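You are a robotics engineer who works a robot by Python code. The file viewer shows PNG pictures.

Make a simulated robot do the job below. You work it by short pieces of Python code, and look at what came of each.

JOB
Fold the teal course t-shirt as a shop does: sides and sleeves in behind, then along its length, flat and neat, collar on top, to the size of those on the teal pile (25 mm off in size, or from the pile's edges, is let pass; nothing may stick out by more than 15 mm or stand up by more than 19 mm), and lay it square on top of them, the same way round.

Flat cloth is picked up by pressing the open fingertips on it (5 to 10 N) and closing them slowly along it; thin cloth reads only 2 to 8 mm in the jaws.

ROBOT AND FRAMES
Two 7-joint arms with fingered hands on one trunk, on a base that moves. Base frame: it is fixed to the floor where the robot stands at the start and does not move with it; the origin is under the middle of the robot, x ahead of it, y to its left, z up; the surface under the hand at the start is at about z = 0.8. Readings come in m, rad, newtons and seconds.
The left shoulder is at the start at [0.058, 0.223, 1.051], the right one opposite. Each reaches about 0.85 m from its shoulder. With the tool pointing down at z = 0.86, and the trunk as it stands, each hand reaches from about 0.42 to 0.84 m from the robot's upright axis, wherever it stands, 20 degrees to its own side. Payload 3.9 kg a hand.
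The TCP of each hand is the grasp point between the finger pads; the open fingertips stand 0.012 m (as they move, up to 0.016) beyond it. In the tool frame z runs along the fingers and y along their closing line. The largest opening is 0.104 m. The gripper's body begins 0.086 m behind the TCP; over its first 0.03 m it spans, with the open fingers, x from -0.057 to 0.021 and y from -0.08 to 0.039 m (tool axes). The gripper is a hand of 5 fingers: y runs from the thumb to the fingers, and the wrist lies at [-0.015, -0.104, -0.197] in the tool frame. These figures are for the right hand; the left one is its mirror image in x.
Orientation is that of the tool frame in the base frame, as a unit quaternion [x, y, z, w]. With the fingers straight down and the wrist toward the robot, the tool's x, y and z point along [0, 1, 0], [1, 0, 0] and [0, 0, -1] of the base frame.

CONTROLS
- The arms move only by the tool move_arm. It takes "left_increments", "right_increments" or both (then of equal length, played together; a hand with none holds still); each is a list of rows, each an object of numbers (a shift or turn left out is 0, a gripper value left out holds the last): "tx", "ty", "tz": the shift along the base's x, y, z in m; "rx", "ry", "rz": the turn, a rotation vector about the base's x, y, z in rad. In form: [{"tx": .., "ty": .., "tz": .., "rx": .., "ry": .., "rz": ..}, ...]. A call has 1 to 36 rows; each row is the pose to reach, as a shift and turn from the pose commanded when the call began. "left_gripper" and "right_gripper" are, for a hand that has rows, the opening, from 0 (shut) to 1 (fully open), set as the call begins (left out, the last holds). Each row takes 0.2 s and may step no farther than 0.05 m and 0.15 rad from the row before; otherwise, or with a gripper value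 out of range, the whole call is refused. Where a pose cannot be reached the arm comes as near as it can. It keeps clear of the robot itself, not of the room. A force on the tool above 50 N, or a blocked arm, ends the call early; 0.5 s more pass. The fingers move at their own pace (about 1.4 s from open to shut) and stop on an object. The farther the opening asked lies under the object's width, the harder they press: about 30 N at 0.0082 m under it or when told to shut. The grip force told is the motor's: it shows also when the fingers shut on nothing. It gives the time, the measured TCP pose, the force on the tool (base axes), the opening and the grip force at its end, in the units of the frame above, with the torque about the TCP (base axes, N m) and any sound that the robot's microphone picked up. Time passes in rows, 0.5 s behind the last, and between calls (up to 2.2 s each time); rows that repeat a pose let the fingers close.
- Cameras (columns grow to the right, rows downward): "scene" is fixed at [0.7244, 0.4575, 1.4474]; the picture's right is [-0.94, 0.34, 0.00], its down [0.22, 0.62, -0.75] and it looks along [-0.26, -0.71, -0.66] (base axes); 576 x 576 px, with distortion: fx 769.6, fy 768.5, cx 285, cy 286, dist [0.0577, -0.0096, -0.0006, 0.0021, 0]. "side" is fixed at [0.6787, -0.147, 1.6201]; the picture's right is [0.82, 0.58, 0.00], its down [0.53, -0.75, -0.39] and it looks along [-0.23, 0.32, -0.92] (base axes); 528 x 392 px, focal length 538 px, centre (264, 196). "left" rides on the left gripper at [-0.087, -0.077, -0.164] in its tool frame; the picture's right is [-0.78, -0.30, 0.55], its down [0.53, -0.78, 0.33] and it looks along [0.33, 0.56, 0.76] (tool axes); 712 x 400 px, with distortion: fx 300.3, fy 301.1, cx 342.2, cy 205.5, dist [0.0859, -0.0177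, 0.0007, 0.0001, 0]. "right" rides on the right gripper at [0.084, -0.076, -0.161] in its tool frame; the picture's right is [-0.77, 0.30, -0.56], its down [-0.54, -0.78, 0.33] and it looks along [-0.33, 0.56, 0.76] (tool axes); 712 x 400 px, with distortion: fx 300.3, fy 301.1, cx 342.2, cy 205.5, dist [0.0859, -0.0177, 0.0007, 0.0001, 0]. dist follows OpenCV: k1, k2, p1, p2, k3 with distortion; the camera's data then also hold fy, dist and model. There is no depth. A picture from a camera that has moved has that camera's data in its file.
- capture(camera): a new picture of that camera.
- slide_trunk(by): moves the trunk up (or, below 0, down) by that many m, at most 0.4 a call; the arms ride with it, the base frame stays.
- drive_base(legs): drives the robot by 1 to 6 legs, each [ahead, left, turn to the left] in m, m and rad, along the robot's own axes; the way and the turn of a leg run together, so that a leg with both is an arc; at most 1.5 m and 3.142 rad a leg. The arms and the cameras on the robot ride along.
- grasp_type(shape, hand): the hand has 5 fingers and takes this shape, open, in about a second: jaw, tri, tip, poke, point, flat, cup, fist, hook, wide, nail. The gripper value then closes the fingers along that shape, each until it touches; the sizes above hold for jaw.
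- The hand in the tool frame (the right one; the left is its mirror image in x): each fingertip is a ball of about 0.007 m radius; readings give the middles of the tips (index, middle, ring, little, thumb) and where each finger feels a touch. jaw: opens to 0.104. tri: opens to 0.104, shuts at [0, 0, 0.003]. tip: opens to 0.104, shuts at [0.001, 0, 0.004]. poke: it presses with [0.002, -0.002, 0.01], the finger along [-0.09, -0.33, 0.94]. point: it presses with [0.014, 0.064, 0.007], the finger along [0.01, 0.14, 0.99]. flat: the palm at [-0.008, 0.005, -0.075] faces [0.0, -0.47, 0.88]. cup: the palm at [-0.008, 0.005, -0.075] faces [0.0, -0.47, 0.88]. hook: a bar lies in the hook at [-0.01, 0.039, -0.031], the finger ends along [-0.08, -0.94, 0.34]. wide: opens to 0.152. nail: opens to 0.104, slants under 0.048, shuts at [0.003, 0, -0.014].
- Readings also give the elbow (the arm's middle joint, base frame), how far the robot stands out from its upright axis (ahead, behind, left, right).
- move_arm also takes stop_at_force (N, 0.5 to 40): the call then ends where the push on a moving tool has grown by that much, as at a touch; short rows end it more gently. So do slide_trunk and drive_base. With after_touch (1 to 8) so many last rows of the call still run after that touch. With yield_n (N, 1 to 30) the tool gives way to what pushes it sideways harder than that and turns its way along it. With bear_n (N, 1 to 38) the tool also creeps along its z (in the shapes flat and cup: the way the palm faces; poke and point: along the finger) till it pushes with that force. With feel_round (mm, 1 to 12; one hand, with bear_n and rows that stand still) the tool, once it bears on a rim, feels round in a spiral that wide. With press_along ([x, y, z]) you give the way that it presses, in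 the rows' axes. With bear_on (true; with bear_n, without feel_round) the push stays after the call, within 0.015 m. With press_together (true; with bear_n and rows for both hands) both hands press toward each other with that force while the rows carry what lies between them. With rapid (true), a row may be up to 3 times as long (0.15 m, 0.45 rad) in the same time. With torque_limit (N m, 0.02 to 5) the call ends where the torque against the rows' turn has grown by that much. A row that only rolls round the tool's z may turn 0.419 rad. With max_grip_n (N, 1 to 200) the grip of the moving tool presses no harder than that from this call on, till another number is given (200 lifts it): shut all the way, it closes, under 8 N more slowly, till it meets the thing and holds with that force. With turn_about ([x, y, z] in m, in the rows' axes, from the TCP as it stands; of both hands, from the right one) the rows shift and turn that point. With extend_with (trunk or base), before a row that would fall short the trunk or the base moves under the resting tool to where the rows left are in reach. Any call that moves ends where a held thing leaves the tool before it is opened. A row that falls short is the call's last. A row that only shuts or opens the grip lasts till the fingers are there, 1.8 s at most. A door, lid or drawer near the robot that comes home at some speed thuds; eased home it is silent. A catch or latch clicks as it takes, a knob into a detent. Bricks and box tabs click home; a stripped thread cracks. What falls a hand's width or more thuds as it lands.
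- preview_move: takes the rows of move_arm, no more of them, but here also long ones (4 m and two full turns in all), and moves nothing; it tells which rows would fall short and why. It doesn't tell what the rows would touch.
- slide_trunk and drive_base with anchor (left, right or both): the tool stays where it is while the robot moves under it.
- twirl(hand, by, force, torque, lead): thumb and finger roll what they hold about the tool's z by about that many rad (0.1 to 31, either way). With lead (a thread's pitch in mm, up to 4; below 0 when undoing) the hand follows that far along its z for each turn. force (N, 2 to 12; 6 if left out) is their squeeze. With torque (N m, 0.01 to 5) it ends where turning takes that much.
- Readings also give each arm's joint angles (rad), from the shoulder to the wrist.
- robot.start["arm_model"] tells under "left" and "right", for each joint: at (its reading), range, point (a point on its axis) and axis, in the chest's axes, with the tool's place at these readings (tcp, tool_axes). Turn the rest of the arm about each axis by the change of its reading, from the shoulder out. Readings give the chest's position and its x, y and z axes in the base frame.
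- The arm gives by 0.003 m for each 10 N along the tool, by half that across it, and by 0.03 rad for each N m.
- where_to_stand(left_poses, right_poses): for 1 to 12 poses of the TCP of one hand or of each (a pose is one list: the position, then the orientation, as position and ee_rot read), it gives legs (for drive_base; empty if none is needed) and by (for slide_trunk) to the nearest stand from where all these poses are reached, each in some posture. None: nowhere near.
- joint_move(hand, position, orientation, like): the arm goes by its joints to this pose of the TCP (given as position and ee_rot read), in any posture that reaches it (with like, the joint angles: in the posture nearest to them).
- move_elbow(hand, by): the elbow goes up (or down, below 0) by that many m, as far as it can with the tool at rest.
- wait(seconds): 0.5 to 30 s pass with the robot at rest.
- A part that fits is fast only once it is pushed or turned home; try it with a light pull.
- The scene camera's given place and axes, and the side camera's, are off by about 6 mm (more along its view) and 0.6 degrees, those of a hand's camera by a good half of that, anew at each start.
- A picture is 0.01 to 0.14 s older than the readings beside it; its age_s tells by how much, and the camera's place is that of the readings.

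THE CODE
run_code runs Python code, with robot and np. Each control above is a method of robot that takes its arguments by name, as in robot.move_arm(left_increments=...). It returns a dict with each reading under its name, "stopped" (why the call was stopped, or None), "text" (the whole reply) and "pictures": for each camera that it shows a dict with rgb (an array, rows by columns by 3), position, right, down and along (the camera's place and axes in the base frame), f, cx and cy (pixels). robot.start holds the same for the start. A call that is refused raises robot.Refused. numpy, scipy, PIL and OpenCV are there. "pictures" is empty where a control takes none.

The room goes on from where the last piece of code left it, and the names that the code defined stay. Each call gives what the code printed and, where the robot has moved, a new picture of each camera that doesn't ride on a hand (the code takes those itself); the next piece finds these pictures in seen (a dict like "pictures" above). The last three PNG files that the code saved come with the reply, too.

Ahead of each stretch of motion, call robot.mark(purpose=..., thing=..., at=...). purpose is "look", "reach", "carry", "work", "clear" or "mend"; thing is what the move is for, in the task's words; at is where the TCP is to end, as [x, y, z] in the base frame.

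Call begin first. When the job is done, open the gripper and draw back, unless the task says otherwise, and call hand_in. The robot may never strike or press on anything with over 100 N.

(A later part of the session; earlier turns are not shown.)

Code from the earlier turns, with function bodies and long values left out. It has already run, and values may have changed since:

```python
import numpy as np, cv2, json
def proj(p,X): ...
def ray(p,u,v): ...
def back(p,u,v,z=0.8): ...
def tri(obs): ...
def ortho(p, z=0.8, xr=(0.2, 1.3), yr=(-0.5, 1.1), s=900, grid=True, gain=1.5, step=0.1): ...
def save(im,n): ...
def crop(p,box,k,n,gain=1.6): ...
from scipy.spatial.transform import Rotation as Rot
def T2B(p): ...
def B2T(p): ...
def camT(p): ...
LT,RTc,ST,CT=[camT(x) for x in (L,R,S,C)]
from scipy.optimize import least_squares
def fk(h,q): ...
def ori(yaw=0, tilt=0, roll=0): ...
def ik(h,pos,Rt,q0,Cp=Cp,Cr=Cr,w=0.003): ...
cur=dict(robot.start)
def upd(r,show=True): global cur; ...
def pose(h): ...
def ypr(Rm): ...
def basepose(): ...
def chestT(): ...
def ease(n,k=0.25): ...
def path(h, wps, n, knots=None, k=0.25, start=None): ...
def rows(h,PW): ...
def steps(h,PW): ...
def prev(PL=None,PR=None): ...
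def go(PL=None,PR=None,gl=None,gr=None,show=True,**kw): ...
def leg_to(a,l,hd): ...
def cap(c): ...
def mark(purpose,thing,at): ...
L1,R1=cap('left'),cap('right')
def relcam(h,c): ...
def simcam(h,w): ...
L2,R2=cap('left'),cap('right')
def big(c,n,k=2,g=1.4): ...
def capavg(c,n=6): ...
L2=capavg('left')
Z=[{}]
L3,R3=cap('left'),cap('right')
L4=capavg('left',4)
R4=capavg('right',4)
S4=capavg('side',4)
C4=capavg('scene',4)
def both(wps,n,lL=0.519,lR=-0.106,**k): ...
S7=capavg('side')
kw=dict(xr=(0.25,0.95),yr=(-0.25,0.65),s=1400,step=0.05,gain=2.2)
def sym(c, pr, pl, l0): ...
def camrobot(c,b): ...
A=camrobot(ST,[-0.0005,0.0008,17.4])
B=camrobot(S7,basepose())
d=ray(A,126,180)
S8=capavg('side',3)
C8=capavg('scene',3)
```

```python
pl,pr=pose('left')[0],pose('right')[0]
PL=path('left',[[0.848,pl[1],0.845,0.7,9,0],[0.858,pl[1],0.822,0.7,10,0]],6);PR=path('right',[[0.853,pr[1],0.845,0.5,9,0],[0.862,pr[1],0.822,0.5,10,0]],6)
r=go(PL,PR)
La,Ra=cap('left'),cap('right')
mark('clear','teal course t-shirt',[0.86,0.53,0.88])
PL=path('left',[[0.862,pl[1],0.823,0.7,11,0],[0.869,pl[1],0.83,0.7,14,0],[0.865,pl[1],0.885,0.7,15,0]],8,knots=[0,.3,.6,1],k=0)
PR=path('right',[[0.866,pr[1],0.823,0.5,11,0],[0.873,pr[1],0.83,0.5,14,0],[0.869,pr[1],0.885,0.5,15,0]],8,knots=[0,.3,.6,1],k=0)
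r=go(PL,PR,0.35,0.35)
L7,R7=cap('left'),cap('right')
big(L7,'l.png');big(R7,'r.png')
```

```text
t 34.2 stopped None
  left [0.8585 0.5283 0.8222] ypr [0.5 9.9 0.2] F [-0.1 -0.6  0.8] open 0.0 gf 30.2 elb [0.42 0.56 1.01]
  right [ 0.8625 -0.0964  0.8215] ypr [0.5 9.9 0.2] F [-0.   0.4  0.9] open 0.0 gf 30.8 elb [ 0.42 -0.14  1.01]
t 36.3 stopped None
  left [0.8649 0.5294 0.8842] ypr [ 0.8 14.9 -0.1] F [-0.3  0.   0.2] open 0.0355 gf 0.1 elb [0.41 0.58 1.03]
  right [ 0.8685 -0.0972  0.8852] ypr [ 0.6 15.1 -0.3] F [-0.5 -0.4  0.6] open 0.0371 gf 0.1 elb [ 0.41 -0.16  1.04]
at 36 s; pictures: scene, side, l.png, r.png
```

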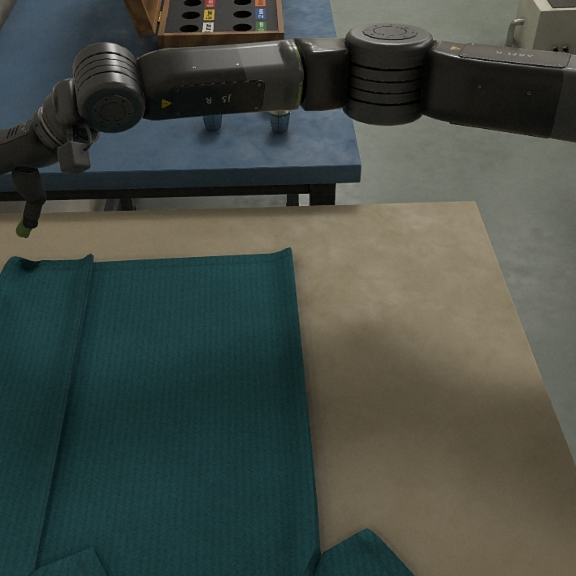

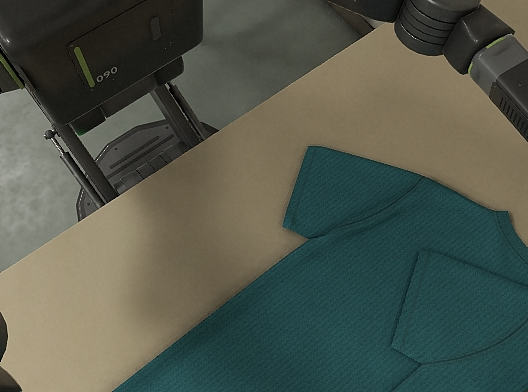

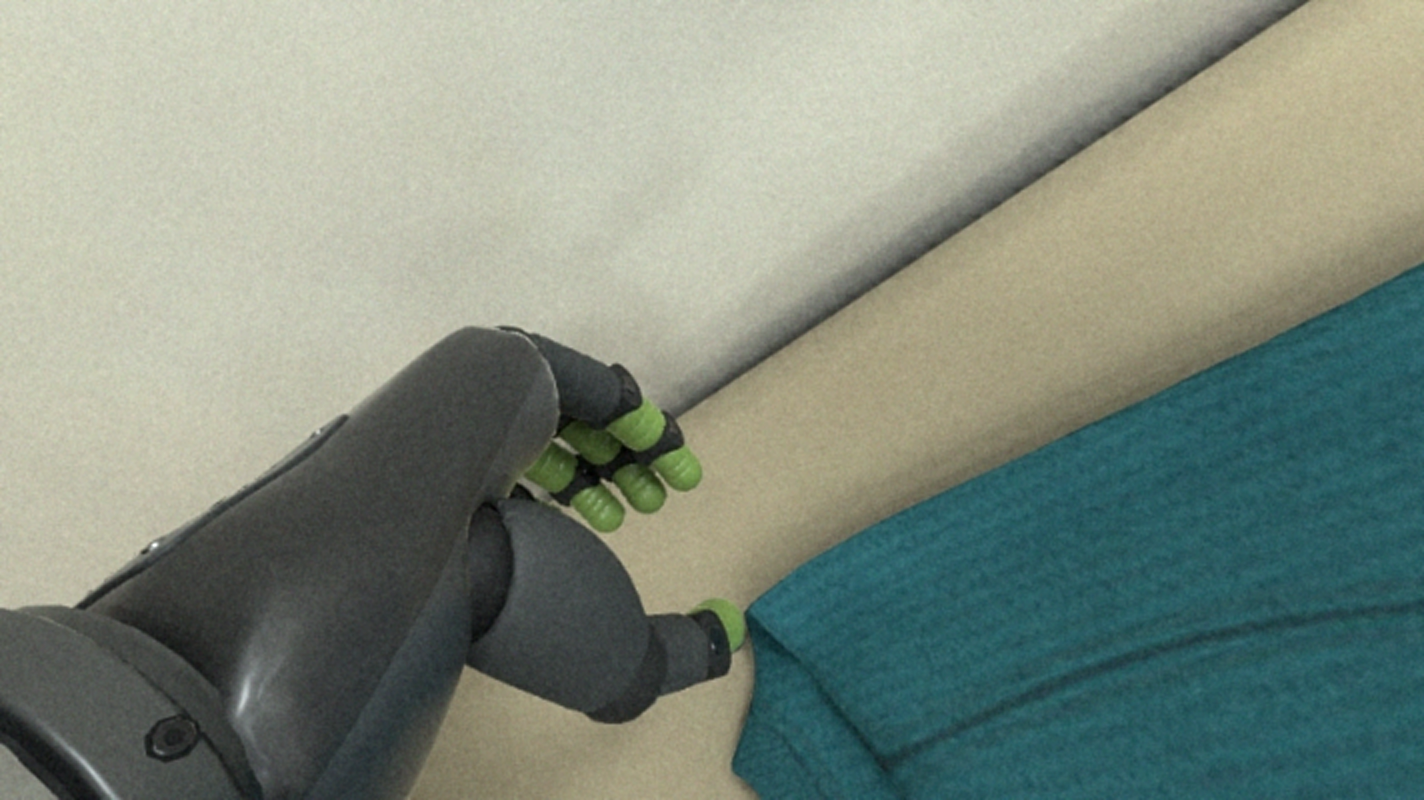

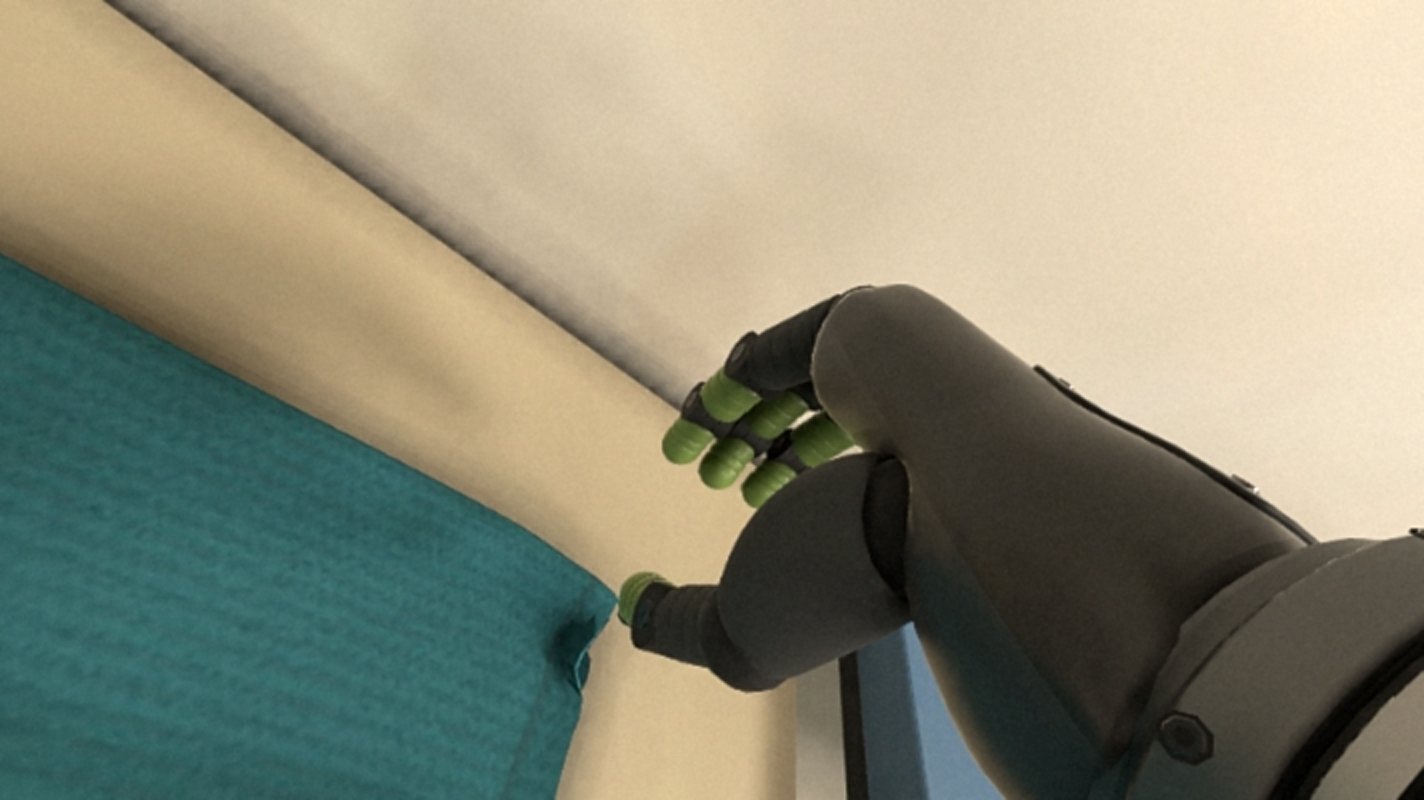

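```python
from scipy import ndimage as ndi
def tealness(c):
    im=cv2.GaussianBlur(c['rgb'].astype(np.float32),(0,0),0.6)
    return (im[...,1]+im[...,2])/2-im[...,0], im
def undist(c,uv):
    K=np.array([[c['f'],0,c['cx']],[0,c.get('fy',c['f']),c['cy']],[0,0,1]],float)
    D=np.array(c['dist'],float) if 'dist' in c else np.zeros(5)
    ab=cv2.undistortPointsIter(np.asarray(uv,float).reshape(-1,1,2),K,D,None,None,(3,50,1e-9))[:,0]
    return np.c_[ab,np.ones(len(ab))]
def axes(c): return np.stack([c['right'],c['down'],c['along']],1)
def corr(c,x):
    q=dict(c); A=axes(c); A2=A@Rot.from_rotvec(x[3:]).as_matrix()
    q['position']=c['position']+A@x[:3]; q['right'],q['down'],q['along']=A2.T; return q
def backs(c,ab,z):
    d=ab@axes(c).T; t=(z-c['position'][2])/d[:,2]; return c['position']+t[:,None]*d
def edgepts(c,A,B,z=0.802,n=14,w=9):
    # find teal->table edge across the projected segment A-B (teal on the left of A->B)
    T,im=tealness(c); out=[]
    A=np.array(A);B=np.array(B);d=(B-A)/np.linalg.norm(B-A);nrm=np.array([d[1],-d[0]])
    for s in np.linspace(0.15,0.85,n):
        X=A+s*(B-A); uv=proj(c,[np.r_[X,z],np.r_[X+0.003*nrm,z],np.r_[X+0.003*d,z]])
        t=uv[2]-uv[0];t/=np.linalg.norm(t)+1e-9; m=np.array([t[1],-t[0]]); m*=np.sign(m@(uv[1]-uv[0]))
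        ss=np.arange(-w,w+.01,0.25); pts=uv[0]+ss[:,None]*m
        H,W=T.shape
        if pts.min()<1 or pts[:,0].max()>W-2 or pts[:,1].max()>H-2: continue
        v=ndi.map_coordinates(T,[pts[:,1],pts[:,0]],order=1); g=ndi.map_coordinates(im[...,0],[pts[:,1],pts[:,0]],order=1)
        if v[:6].mean()>15 and v[-6:].mean()<-8 and g[-6:].mean()>80:
            mid=(g[:6].mean()+g[-6:].mean())/2*0.85; i=np.argmax(g>mid)
            if i>0: out.append(pts[i-1]+(pts[i]-pts[i-1])*(mid-g[i-1])/(g[i]-g[i-1]))
    return np.array(out).reshape(-1,2)
# outline: half shape (offset from the centre line, l)
half0=np.array([[0.249,-0.127],[0.249,0.286],[0.296,0.268],[0.379,0.403],[0.208,0.515],[0.09,0.558]])
def outline(x):
    h=x[3:].reshape(-1,2); pts=np.vstack([h,(h*[-1,1])[::-1]])
    c,s=np.cos(x[2]),np.sin(x[2]); return (pts-[0,0.2])@np.array([[c,s],[-s,c]])+[x[0],0.2]
x0=np.r_[0.642,0,0,half0.ravel()]
segs=[(i,(i+1)%12) for i in range(12) if i!=5]
views=[('left',LT),('left',L1),('left',L2),('left',L3),('left',L4),('right',RTc),('right',R1),('right',R2),('right',R3),('right',R4),('side',ST),('side',S4),('scene',C4)]
O=outline(x0); obs=[]
for nm,c in views:
    k=0
    for i,j in segs:
        e=edgepts(c,O[i],O[j],w=18 if nm=='scene' else 8,n=12 if np.linalg.norm(O[i]-O[j])<0.3 else 30)
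        if len(e): obs.append((nm,c,i,j,undist(c,e)));k+=len(e)
    print(nm,k,end='; ')
names=['left','right','side','scene']
def resid(x):
    O=outline(x[:15]); out=[]
    for nm,c,i,j,ab in obs:
        q=corr(c,x[15+6*names.index(nm):21+6*names.index(nm)])
        A=np.r_[O[i],0.802]-q['position'];B=np.r_[O[j],0.802]-q['position']; n=axes(q).T@np.cross(A,B); n/=np.linalg.norm(n[:2])
        out.append(ab@n*c['f']/0.7/np.sqrt(max(len(ab)/4,1)))
    for k,nm in enumerate(names):
        f=0.55 if k<2 else 1; out.append(x[15+6*k:21+6*k]/(f*np.array([.005,.005,.008,.008,.008,.008])))
    out.append([x[1]*1e3,(x[3]-x[5])*1e4])
    return np.concatenate(out)
s=least_squares(resid,np.r_[x0,np.zeros(24)],loss='soft_l1')
print(s.x[:15].round(4)); print(s.x[15:].reshape(4,6).round(4)); print(np.std(s.fun),np.median(abs(s.fun)))
CAL={nm:s.x[15+6*k:21+6*k] for k,nm in enumerate(names)}
def cc(c,nm): return corr(c,CAL[nm])
l0,l1,l2,l4=[cc(c,'left') for c in (LT,L1,L2,L4)]
print('tab corner',tri([(l0,163,126),(l2,250,6),(l1,128,223)]))
print('far shoulder',tri([(l0,217,115),(l2,323.5,32),(l4,112.5,142.5)]))
print('far sh2',tri([(l0,224,119),(l2,331,41.5),(l4,130.5,147)]))
print('far sh3',tri([(l0,232,124),(l2,335.5,51),(l4,145.5,154)]))
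print('bot collar',tri([(l0,241,142),(l2,337,86),(l4,165.5,179)]))
print('top collar',tri([(l0,227,133),(l2,326,68),(l4,133,168)]))
print('M',tri([(l0,176.5,146.5),(l2,256,47.5),(l4,48,216)]))
print('far fold',tri([(l0,149,150),(l2,223.5,32),(l4,10,237)]))
print('near fold',tri([(l0,119,240),(l2,154.5,130)]))
```

```text
left 64; left 69; left 29; left 21; left 18; right 67; right 69; right 34; right 20; right 16; side 70; side 68; scene 67; [ 0.6406  0.     -0.0019  0.249  -0.1328  0.249   0.2855  0.2986  0.2632
  0.3875  0.4037  0.2141  0.5125  0.0137  0.5866]
[[-0.0025  0.0005  0.0007  0.0024  0.0075 -0.0051]
 [ 0.0004  0.0024 -0.0028 -0.0028  0.0073 -0.0038]
 [ 0.0004  0.0006 -0.0047  0.0036 -0.0032 -0.0018]
 [-0.0019 -0.0005  0.0198 -0.0105 -0.0074 -0.002 ]]
0.25774839907503677 0.10822697835670403
tab corner (array([0.97857165, 1.10484254, 0.82708453]), [array([-0.4,  0.4]), array([ 0.1, -0.5]), array([ 0.6, -0.2])])
far shoulder (array([0.83422179, 0.77754641, 0.85262028]), [array([ 0. , -0.1]), array([0.1, 0.1]), array([-0.2,  0.1])])
far sh2 (array([0.8324323 , 0.77157947, 0.83495406]), [array([ 0.9, -0.4]), array([-0.4,  0.1]), array([-1.1,  0.4])])
far sh3 (array([0.83219277, 0.77167161, 0.81436201]), [array([-0.1, -0.6]), array([0.3, 0.6]), array([-0.3,  0.6])])
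bot collar (array([0.76794373, 0.74296159, 0.80180934]), [array([0.5, 0.4]), array([ 0.1, -0.4]), array([-0.8, -0.1])])
top collar (array([0.77316686, 0.74939386, 0.8375648 ]), [array([0.4, 0.9]), array([-0.2, -0.8]), array([-0.1, -0.9])])
M (array([0.8083929 , 0.93424477, 0.85451119]), [array([-0.2, -0. ]), array([ 0.6, -0. ]), array([-0.5,  0.5])])
far fold (array([0.86015037, 1.08111238, 0.85537323]), [array([ 0., -0.]), array([ 0.5, -0.2]), array([-0.6,  0.5])])
near fold (array([0.59015218, 1.10258298, 0.85667414]), [array([ 0.2, -0. ]), array([-0.1, -0. ])])
at 36 s; pictures: none, as the robot has not moved
```

```python
def shot(n=4): return {k:cc(capavg(k,n),k) for k in names}
def mosaic(cs,z,**kw):
    out=None
    for c in cs:
        im=ortho(c,z=z,**{**kw,'grid':False})
        out=im if out is None else np.where(out.sum(-1,keepdims=True)>0,out,im)
    xr,yr,s,step=kw['xr'],kw['yr'],kw['s'],kw.get('step',0.05);H,W=out.shape[:2];out=np.ascontiguousarray(out);o=out.copy()
    for x in np.arange(np.ceil(xr[0]/step)*step,xr[1],step):
        r=int((xr[1]-x)*s);cv2.line(o,(0,r),(W,r),(255,255,255),1);cv2.putText(out,f'{x:.2f}',(2,r-2),0,0.45,(255,0,0),1)
    for y in np.arange(np.ceil(yr[0]/step)*step,yr[1],step):
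        c=int((yr[1]-y)*s);cv2.line(o,(c,0),(c,H),(255,255,255),1);cv2.putText(out,f'{y:.2f}',(c+2,12),0,0.45,(255,0,0),1)
    return cv2.addWeighted(out,0.8,o,0.2,0)
V=shot()
kw=dict(xr=(0.3,1.0),yr=(-0.2,0.65),s=1500,step=0.05,gain=1.9)
save(mosaic([V['side'],V['scene'],V['left']],0.805,**kw),'o1.png')
save(mosaic([V['right']],0.808,**kw),'o2.png')
crop(V['scene'],(0,220,330,330),4,'c1.png',2.8)
```

```text
at 36 s; pictures: o1.png, o2.png, c1.png
```

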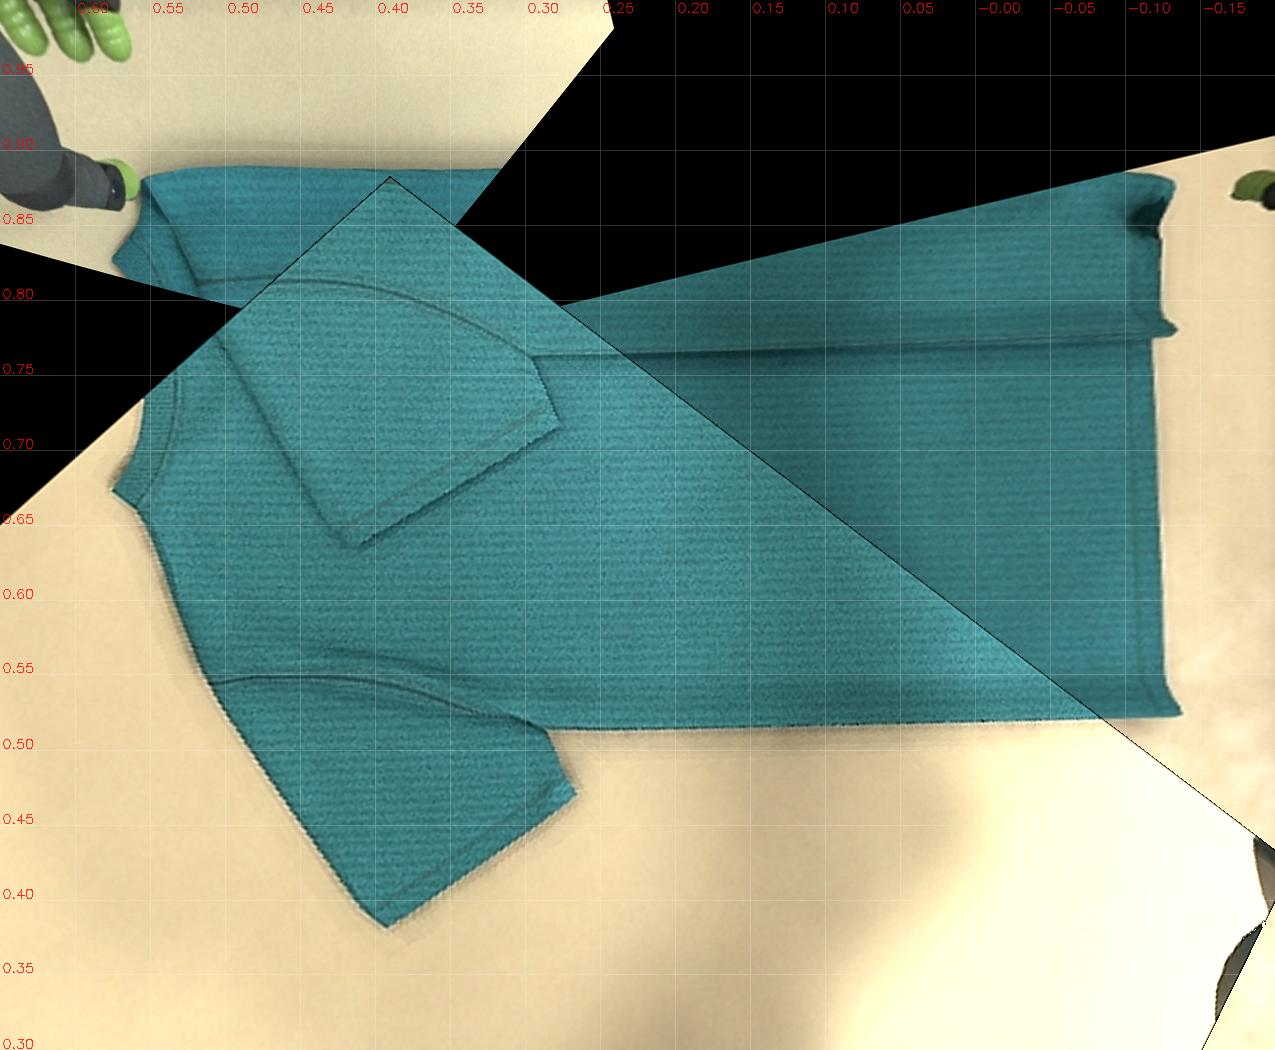

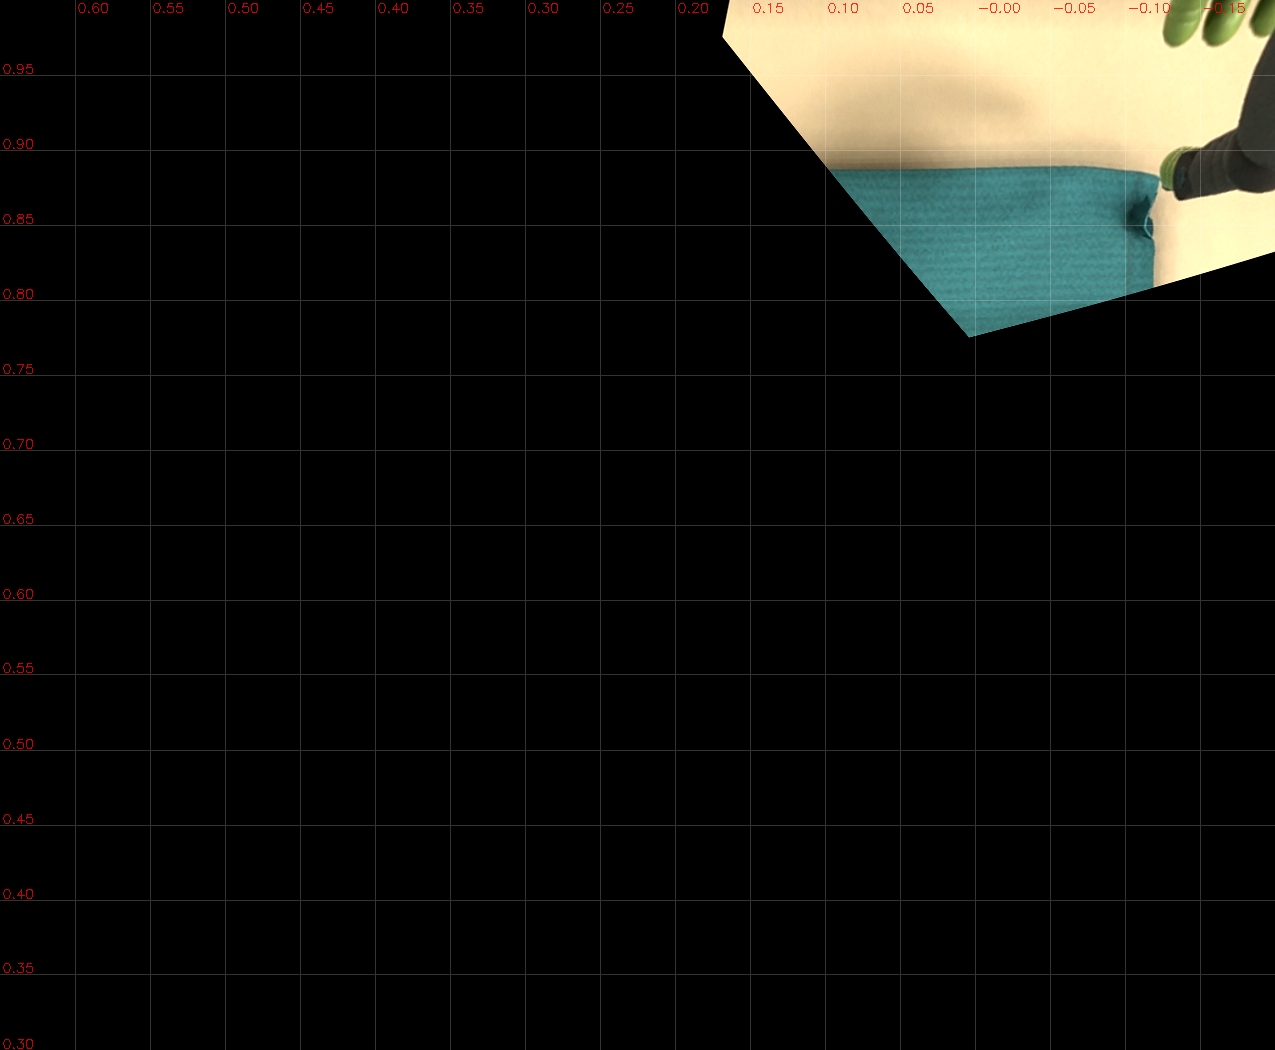

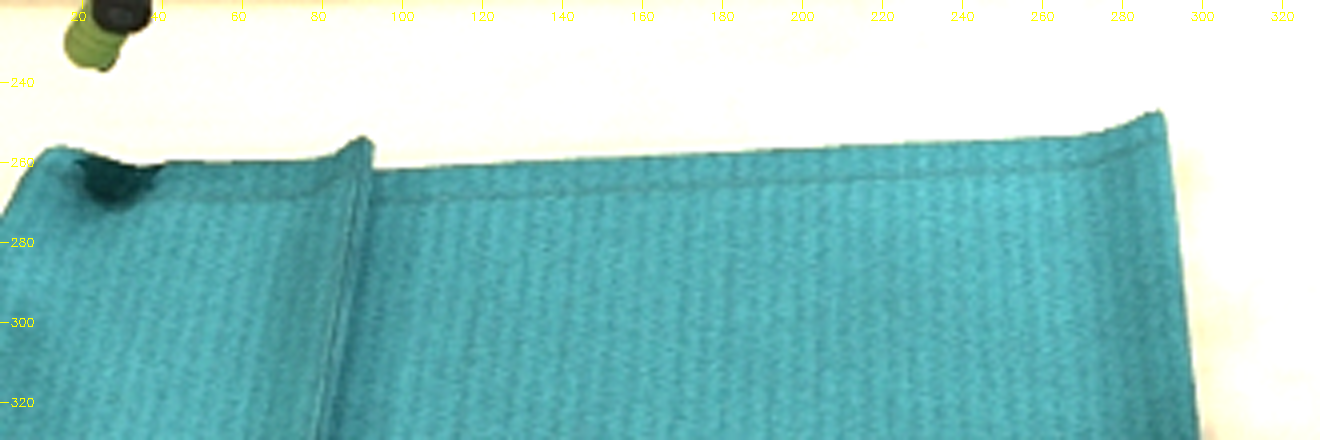

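```python
cp,cr=chestT()
for yaw in [0,-10,-20,-30]:
    for tl in [0,-5,-10]:
        q,e=ik('left',[0.412,0.391,0.813],ori(yaw,tl),np.array(cur['left_joint angles']),cp,cr); print(yaw,tl,round(e,4),q.round(2))
PL=path('left',[[0.70,0.47,0.95,-5,8,0],[0.48,0.40,0.92,-15,0,0],[0.412,0.391,0.85,-20,0,0],[0.412,0.391,0.815,-20,0,0]],20)
PR=path('right',[[0.72,-0.10,0.94,0,8,0],[0.58,-0.106,0.91,0,0,0],[0.537,-0.108,0.85,0,0,0],[0.537,-0.108,0.815,0,0,0]],20)
r=prev(PL,PR)
```

```text
0 0 0.0314 [ 1.52  1.01 -1.51  2.51  0.83 -1.56  1.49]
0 -5 0.0182 [ 1.53  1.02 -1.49  2.51  0.92 -1.56  1.47]
0 -10 0.0047 [ 1.54  1.03 -1.47  2.51  0.99 -1.56  1.46]
-10 0 0.0293 [ 1.51  1.11 -1.5   2.51  0.86 -1.37  1.27]
-10 -5 0.0162 [ 1.53  1.09 -1.49  2.51  0.94 -1.41  1.27]
-10 -10 0.0027 [ 1.54  1.08 -1.47  2.51  1.01 -1.45  1.27]
-20 0 0.0233 [ 1.5   1.2  -1.5   2.51  0.91 -1.2   1.05]
-20 -5 0.0114 [ 1.52  1.16 -1.48  2.51  0.98 -1.28  1.06]
-20 -10 0.0001 [ 1.54  1.13 -1.47  2.51  1.05 -1.35  1.06]
-30 0 0.0143 [ 1.49  1.26 -1.5   2.51  0.97 -1.07  0.83]
-30 -5 0.0042 [ 1.51  1.21 -1.48  2.51  1.03 -1.18  0.85]
-30 -10 0.0001 [ 1.55  1.16 -1.48  2.48  1.11 -1.25  0.85]
left steps (np.float64(0.039), 0.038)
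right steps (np.float64(0.029), 0.032)
left hand would fall short: row 16, 17, 18, 19, 20 (row 16: joint 4 at its end (1 is at the shoulder); short by 0.021 m and 0.017 rad; the last pose is in reach with the trunk moved by 0.05 m; with extend_with the robot looks for a place from which the rows are in reach)
left fingertips at the last pose, as now bent (base frame): [[0.526, 0.229, 0.811], [0.537, 0.242, 0.811], [0.547, 0.255, 0.815], [0.558, 0.266, 0.827], [0.489, 0.265, 0.812]]
right fingertips at the last pose, as now bent (base frame): [[0.507, -0.265, 0.811], [0.502, -0.282, 0.811], [0.497, -0.298, 0.815], [0.493, -0.312, 0.827], [0.455, -0.255, 0.812]]
at 36 s; pictures: scene, side
```

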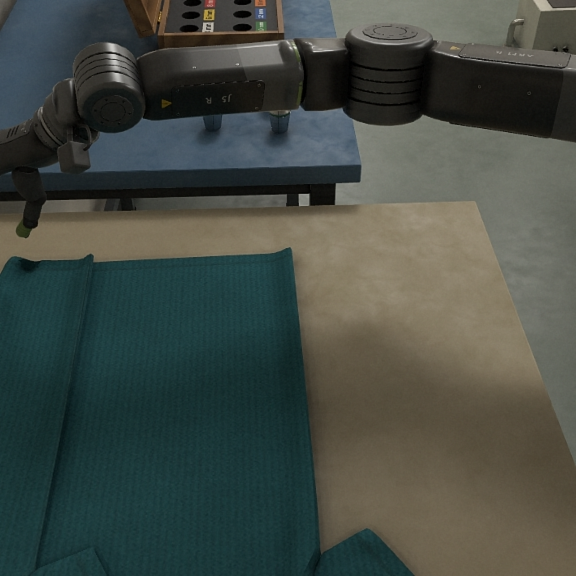

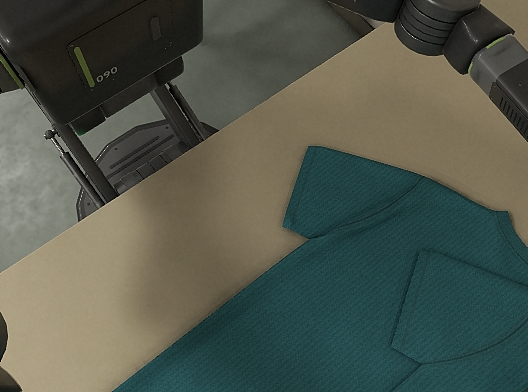

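```python
mark('reach','near sleeve and hem corner of the t-shirt',[0.412,0.391,0.82])
r=upd(robot.slide_trunk(by=0.09))
print(chestT(),cur['trunk travel left (down, up)'])
cp,cr=chestT()
for w in [[0.412,0.391,0.813,0,0,0],[0.412,0.391,0.813,-10,0,0],[0.5,0.395,0.9,0,0,0],[0.61,0.395,1.02,0,0,0],[0.82,0.40,0.825,0,0,0]]:
    q,e=ik('left',w[:3],ori(*w[3:]),np.array(cur['left_joint angles']),cp,cr); print(w,round(e,4),q.round(2))
PL=path('left',[[0.68,0.46,0.97,0,8,0],[0.47,0.40,0.92,0,0,0],[0.412,0.391,0.85,0,0,0],[0.412,0.391,0.815,0,0,0]],20)
PR=path('right',[[0.72,-0.10,0.96,0,8,0],[0.58,-0.106,0.91,0,0,0],[0.537,-0.108,0.85,0,0,0],[0.537,-0.108,0.815,0,0,0]],20)
r=prev(PL,PR)
```

```text
t 38.0 stopped None
  left [0.8665 0.5285 0.9796] ypr [ 0.8 15.5 -0.2] F [ 0.   0.  -0.2] open 0.0355 gf 0.1 elb [0.41 0.49 1.14]
  right [ 0.8646 -0.0963  1.0053] ypr [ 0.5 17.4 -0.5] F [-0.  -0.2  0.1] open 0.0371 gf 0.1 elb [ 0.4  -0.12  1.16]
(array([0.05231005, 0.20995009, 1.1495    ]), array([[ 9.97947090e-01, -4.73960433e-03,  6.32580827e-02],
       [ 4.74397102e-03,  9.99939571e-01,  1.22345676e-04],
       [-6.33000000e-02,  1.00000000e-04,  9.98000000e-01]])) [-0.265, 0.126]
[0.412, 0.391, 0.813, 0, 0, 0] 0.0002 [ 0.38  0.84 -0.79  2.42  0.27 -1.57  1.06]
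[0.412, 0.391, 0.813, -10, 0, 0] 0.2929 [ 1.3   0.03 -0.75  0.03  0.97 -1.42 -0.32]
[0.5, 0.395, 0.9, 0, 0, 0] 0.0002 [ 0.86  0.82 -0.85  2.24  0.64 -1.64  1.03]
[0.61, 0.395, 1.02, 0, 0, 0] 0.1557 [ 1.81 -0.04 -0.87  0.03  0.85 -1.54  0.04]
[0.82, 0.4, 0.825, 0, 0, 0] 0.0065 [ 1.39  0.01 -0.9   0.13  0.81 -0.75  0.12]
left steps (np.float64(0.039), 0.028)
right steps (np.float64(0.029), 0.031)
every row is in reach
left fingertips at the last pose, as now bent (base frame): [[0.529, 0.238, 0.812], [0.535, 0.254, 0.812], [0.54, 0.269, 0.816], [0.547, 0.284, 0.828], [0.482, 0.258, 0.813]]
right fingertips at the last pose, as now bent (base frame): [[0.505, -0.265, 0.813], [0.5, -0.281, 0.813], [0.494, -0.298, 0.817], [0.491, -0.312, 0.829], [0.452, -0.255, 0.814]]
at 38 s; pictures: scene, side
```

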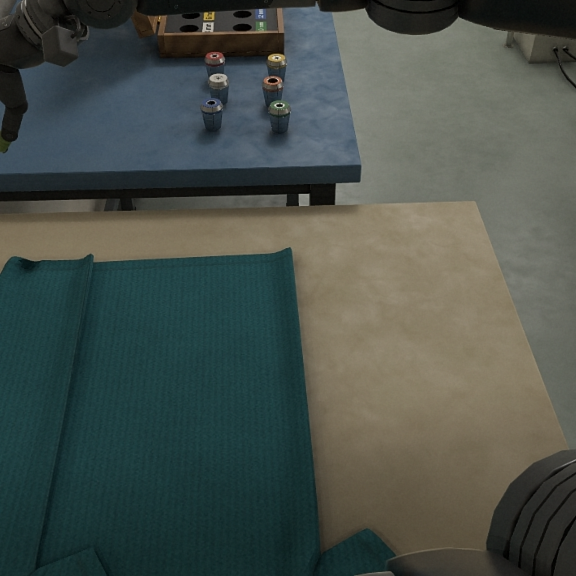

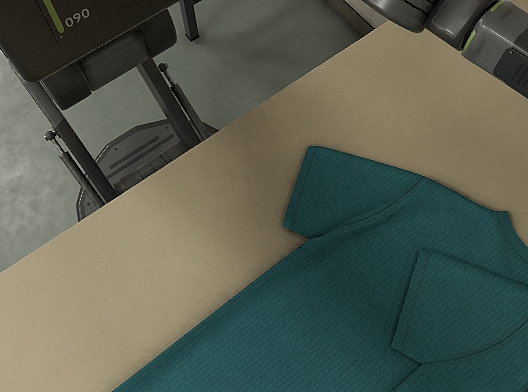

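```python
PL=path('left',[[0.66,0.455,0.965,0,7,0],[0.46,0.398,0.915,0,0,0],[0.412,0.391,0.85,0,0,0]],16)
PR=path('right',[[0.72,-0.10,0.97,0,8,0],[0.575,-0.106,0.91,0,0,0],[0.537,-0.108,0.85,0,0,0]],16)
print(steps('left',PL),steps('right',PR))
r=go(PL,PR)
V=shot(3)
big(V['left'],'l.png');big(V['right'],'r.png')
a=mosaic([V['left']],0.805,xr=(0.33,0.65),yr=(0.2,0.52),s=2200,step=0.02,gain=1.6)
b=mosaic([V['right']],0.805,xr=(0.43,0.75),yr=(-0.2,0.12),s=2200,step=0.02,gain=1.3)
n=min(len(a),len(b));save(np.hstack([a[:n],b[:n]]),'o1.png')
```

```text
(np.float64(0.042), 0.03) (np.float64(0.031), 0.034)
t 42.2 stopped None
  left [0.4092 0.3907 0.8517] ypr [-0.1  0.2  0.1] F [-0.   0.1  0.4] open 0.0355 gf 0.0 elb [0.21 0.68 0.98]
  right [ 0.5351 -0.1083  0.8523] ypr [-0.3 -0.   0.2] F [ 0.3 -0.1  0.1] open 0.0371 gf 0.0 elb [ 0.22 -0.31  1.15]
at 42 s; pictures: scene, side, l.png, r.png, o1.png
```

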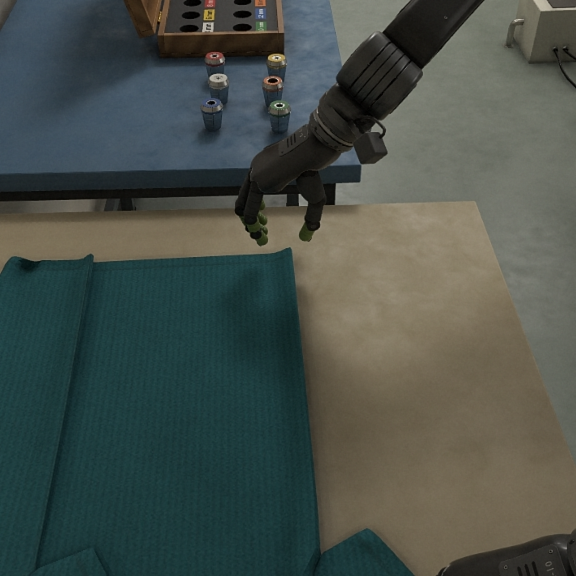

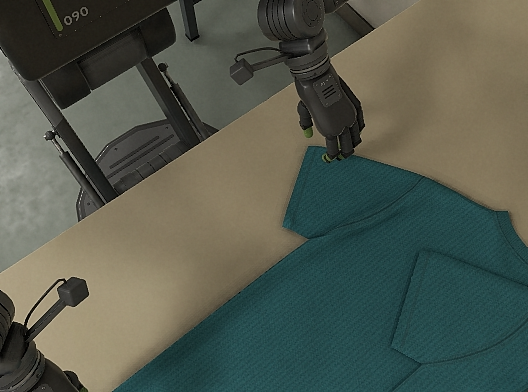

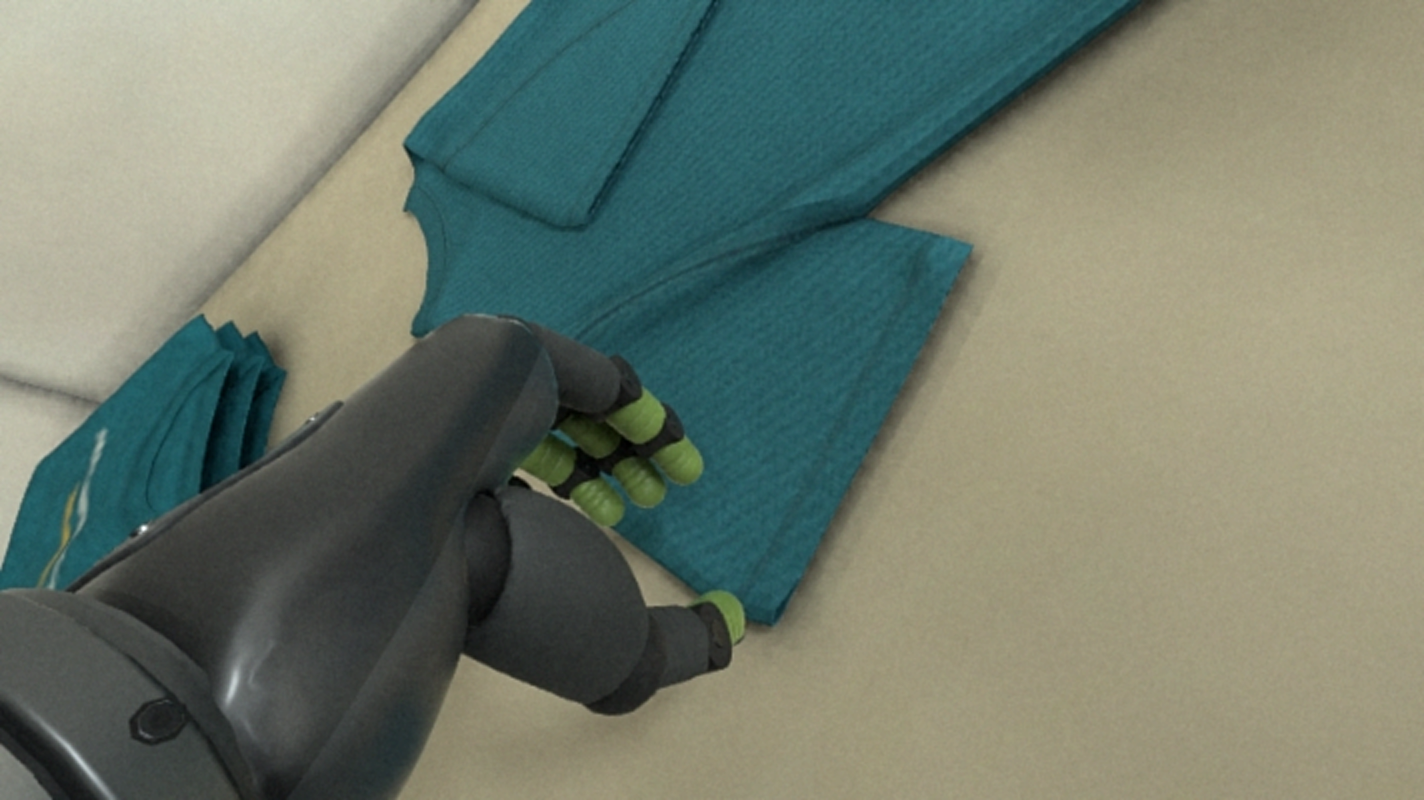

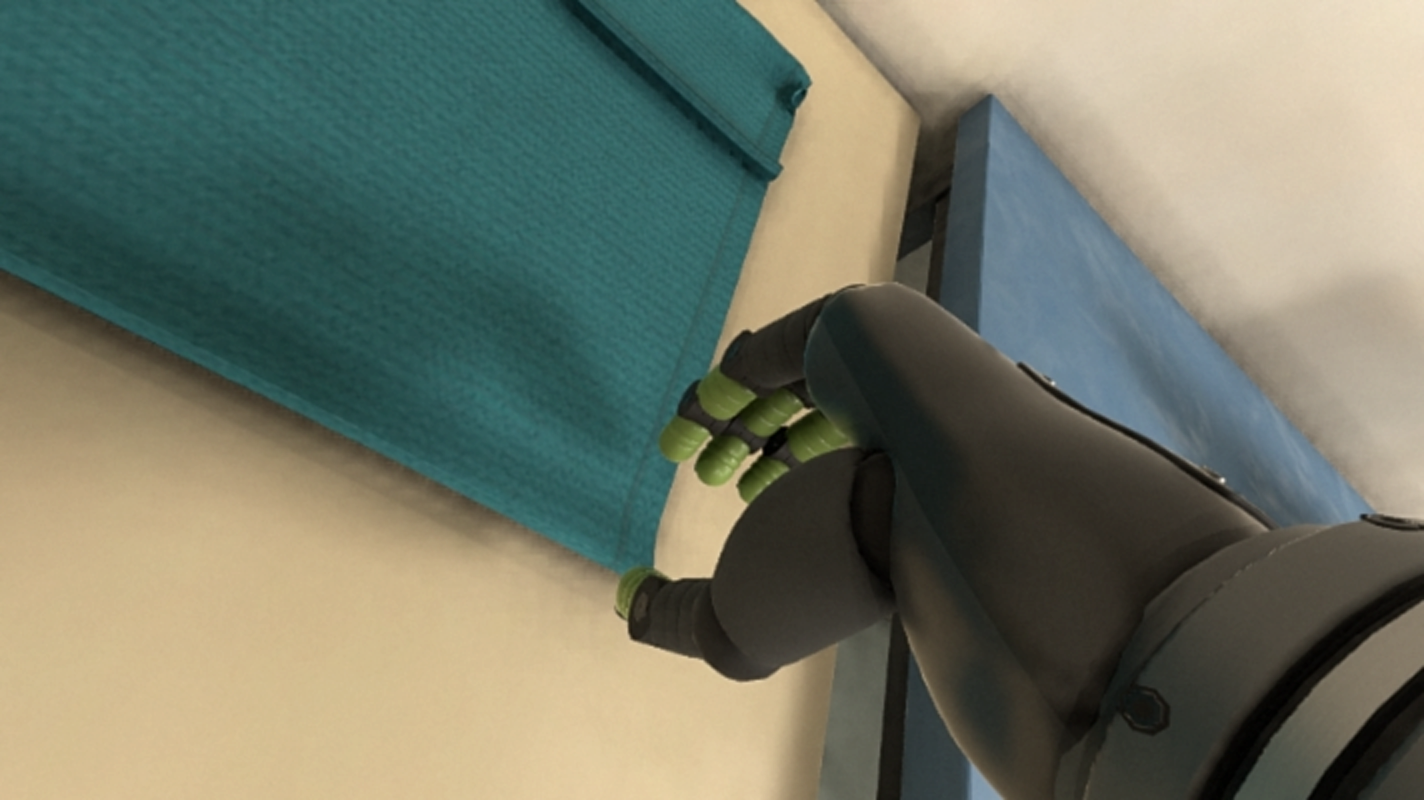

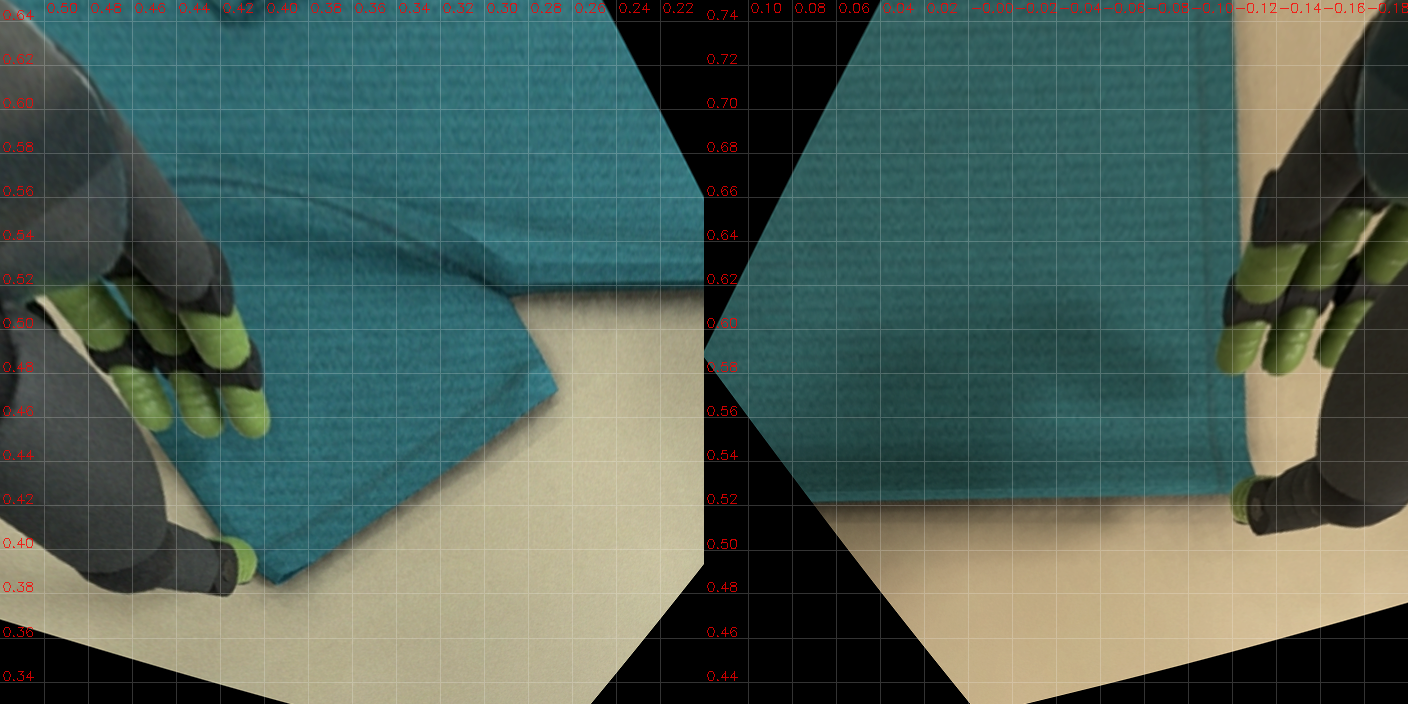

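```python
PL=path('left',[[0.415,0.393,0.819,0,0,0]],4);PR=path('right',[[0.538,-0.107,0.819,0,0,0]],4)
r=go(PL,PR,show=False)
r=upd(robot.move_arm(left_increments=Z*5,right_increments=Z*5,bear_n=7))
r=upd(robot.move_arm(left_increments=Z*7,right_increments=Z*7,bear_n=7,left_gripper=0,right_gripper=0))
V=shot(2)
big(V['left'],'l.png');big(V['right'],'r.png')
```

```text
t 45.0 stopped None
  left [0.4154 0.3933 0.8139] ypr [0.4 0.6 0. ] F [ 0.9 -0.   7.1] open 0.0365 gf 0.1 elb [0.19 0.68 0.96]
  right [ 0.5388 -0.1068  0.813 ] ypr [0.3 0.6 0.3] F [ 0.3 -0.9  6.7] open 0.0374 gf 0.1 elb [ 0.23 -0.31  1.14]
t 47.3 stopped None
  left [0.4154 0.3942 0.8143] ypr [ 0.4  0.2 -0.1] F [-0.2  1.   6.1] open 0.0 gf 30.1 elb [0.19 0.68 0.97]
  right [ 0.5387 -0.1059  0.8135] ypr [0.4 0.4 0.1] F [0.1 0.8 8.1] open 0.0 gf 30.5 elb [ 0.23 -0.31  1.14]
at 48 s; pictures: scene, side, l.png, r.png
```

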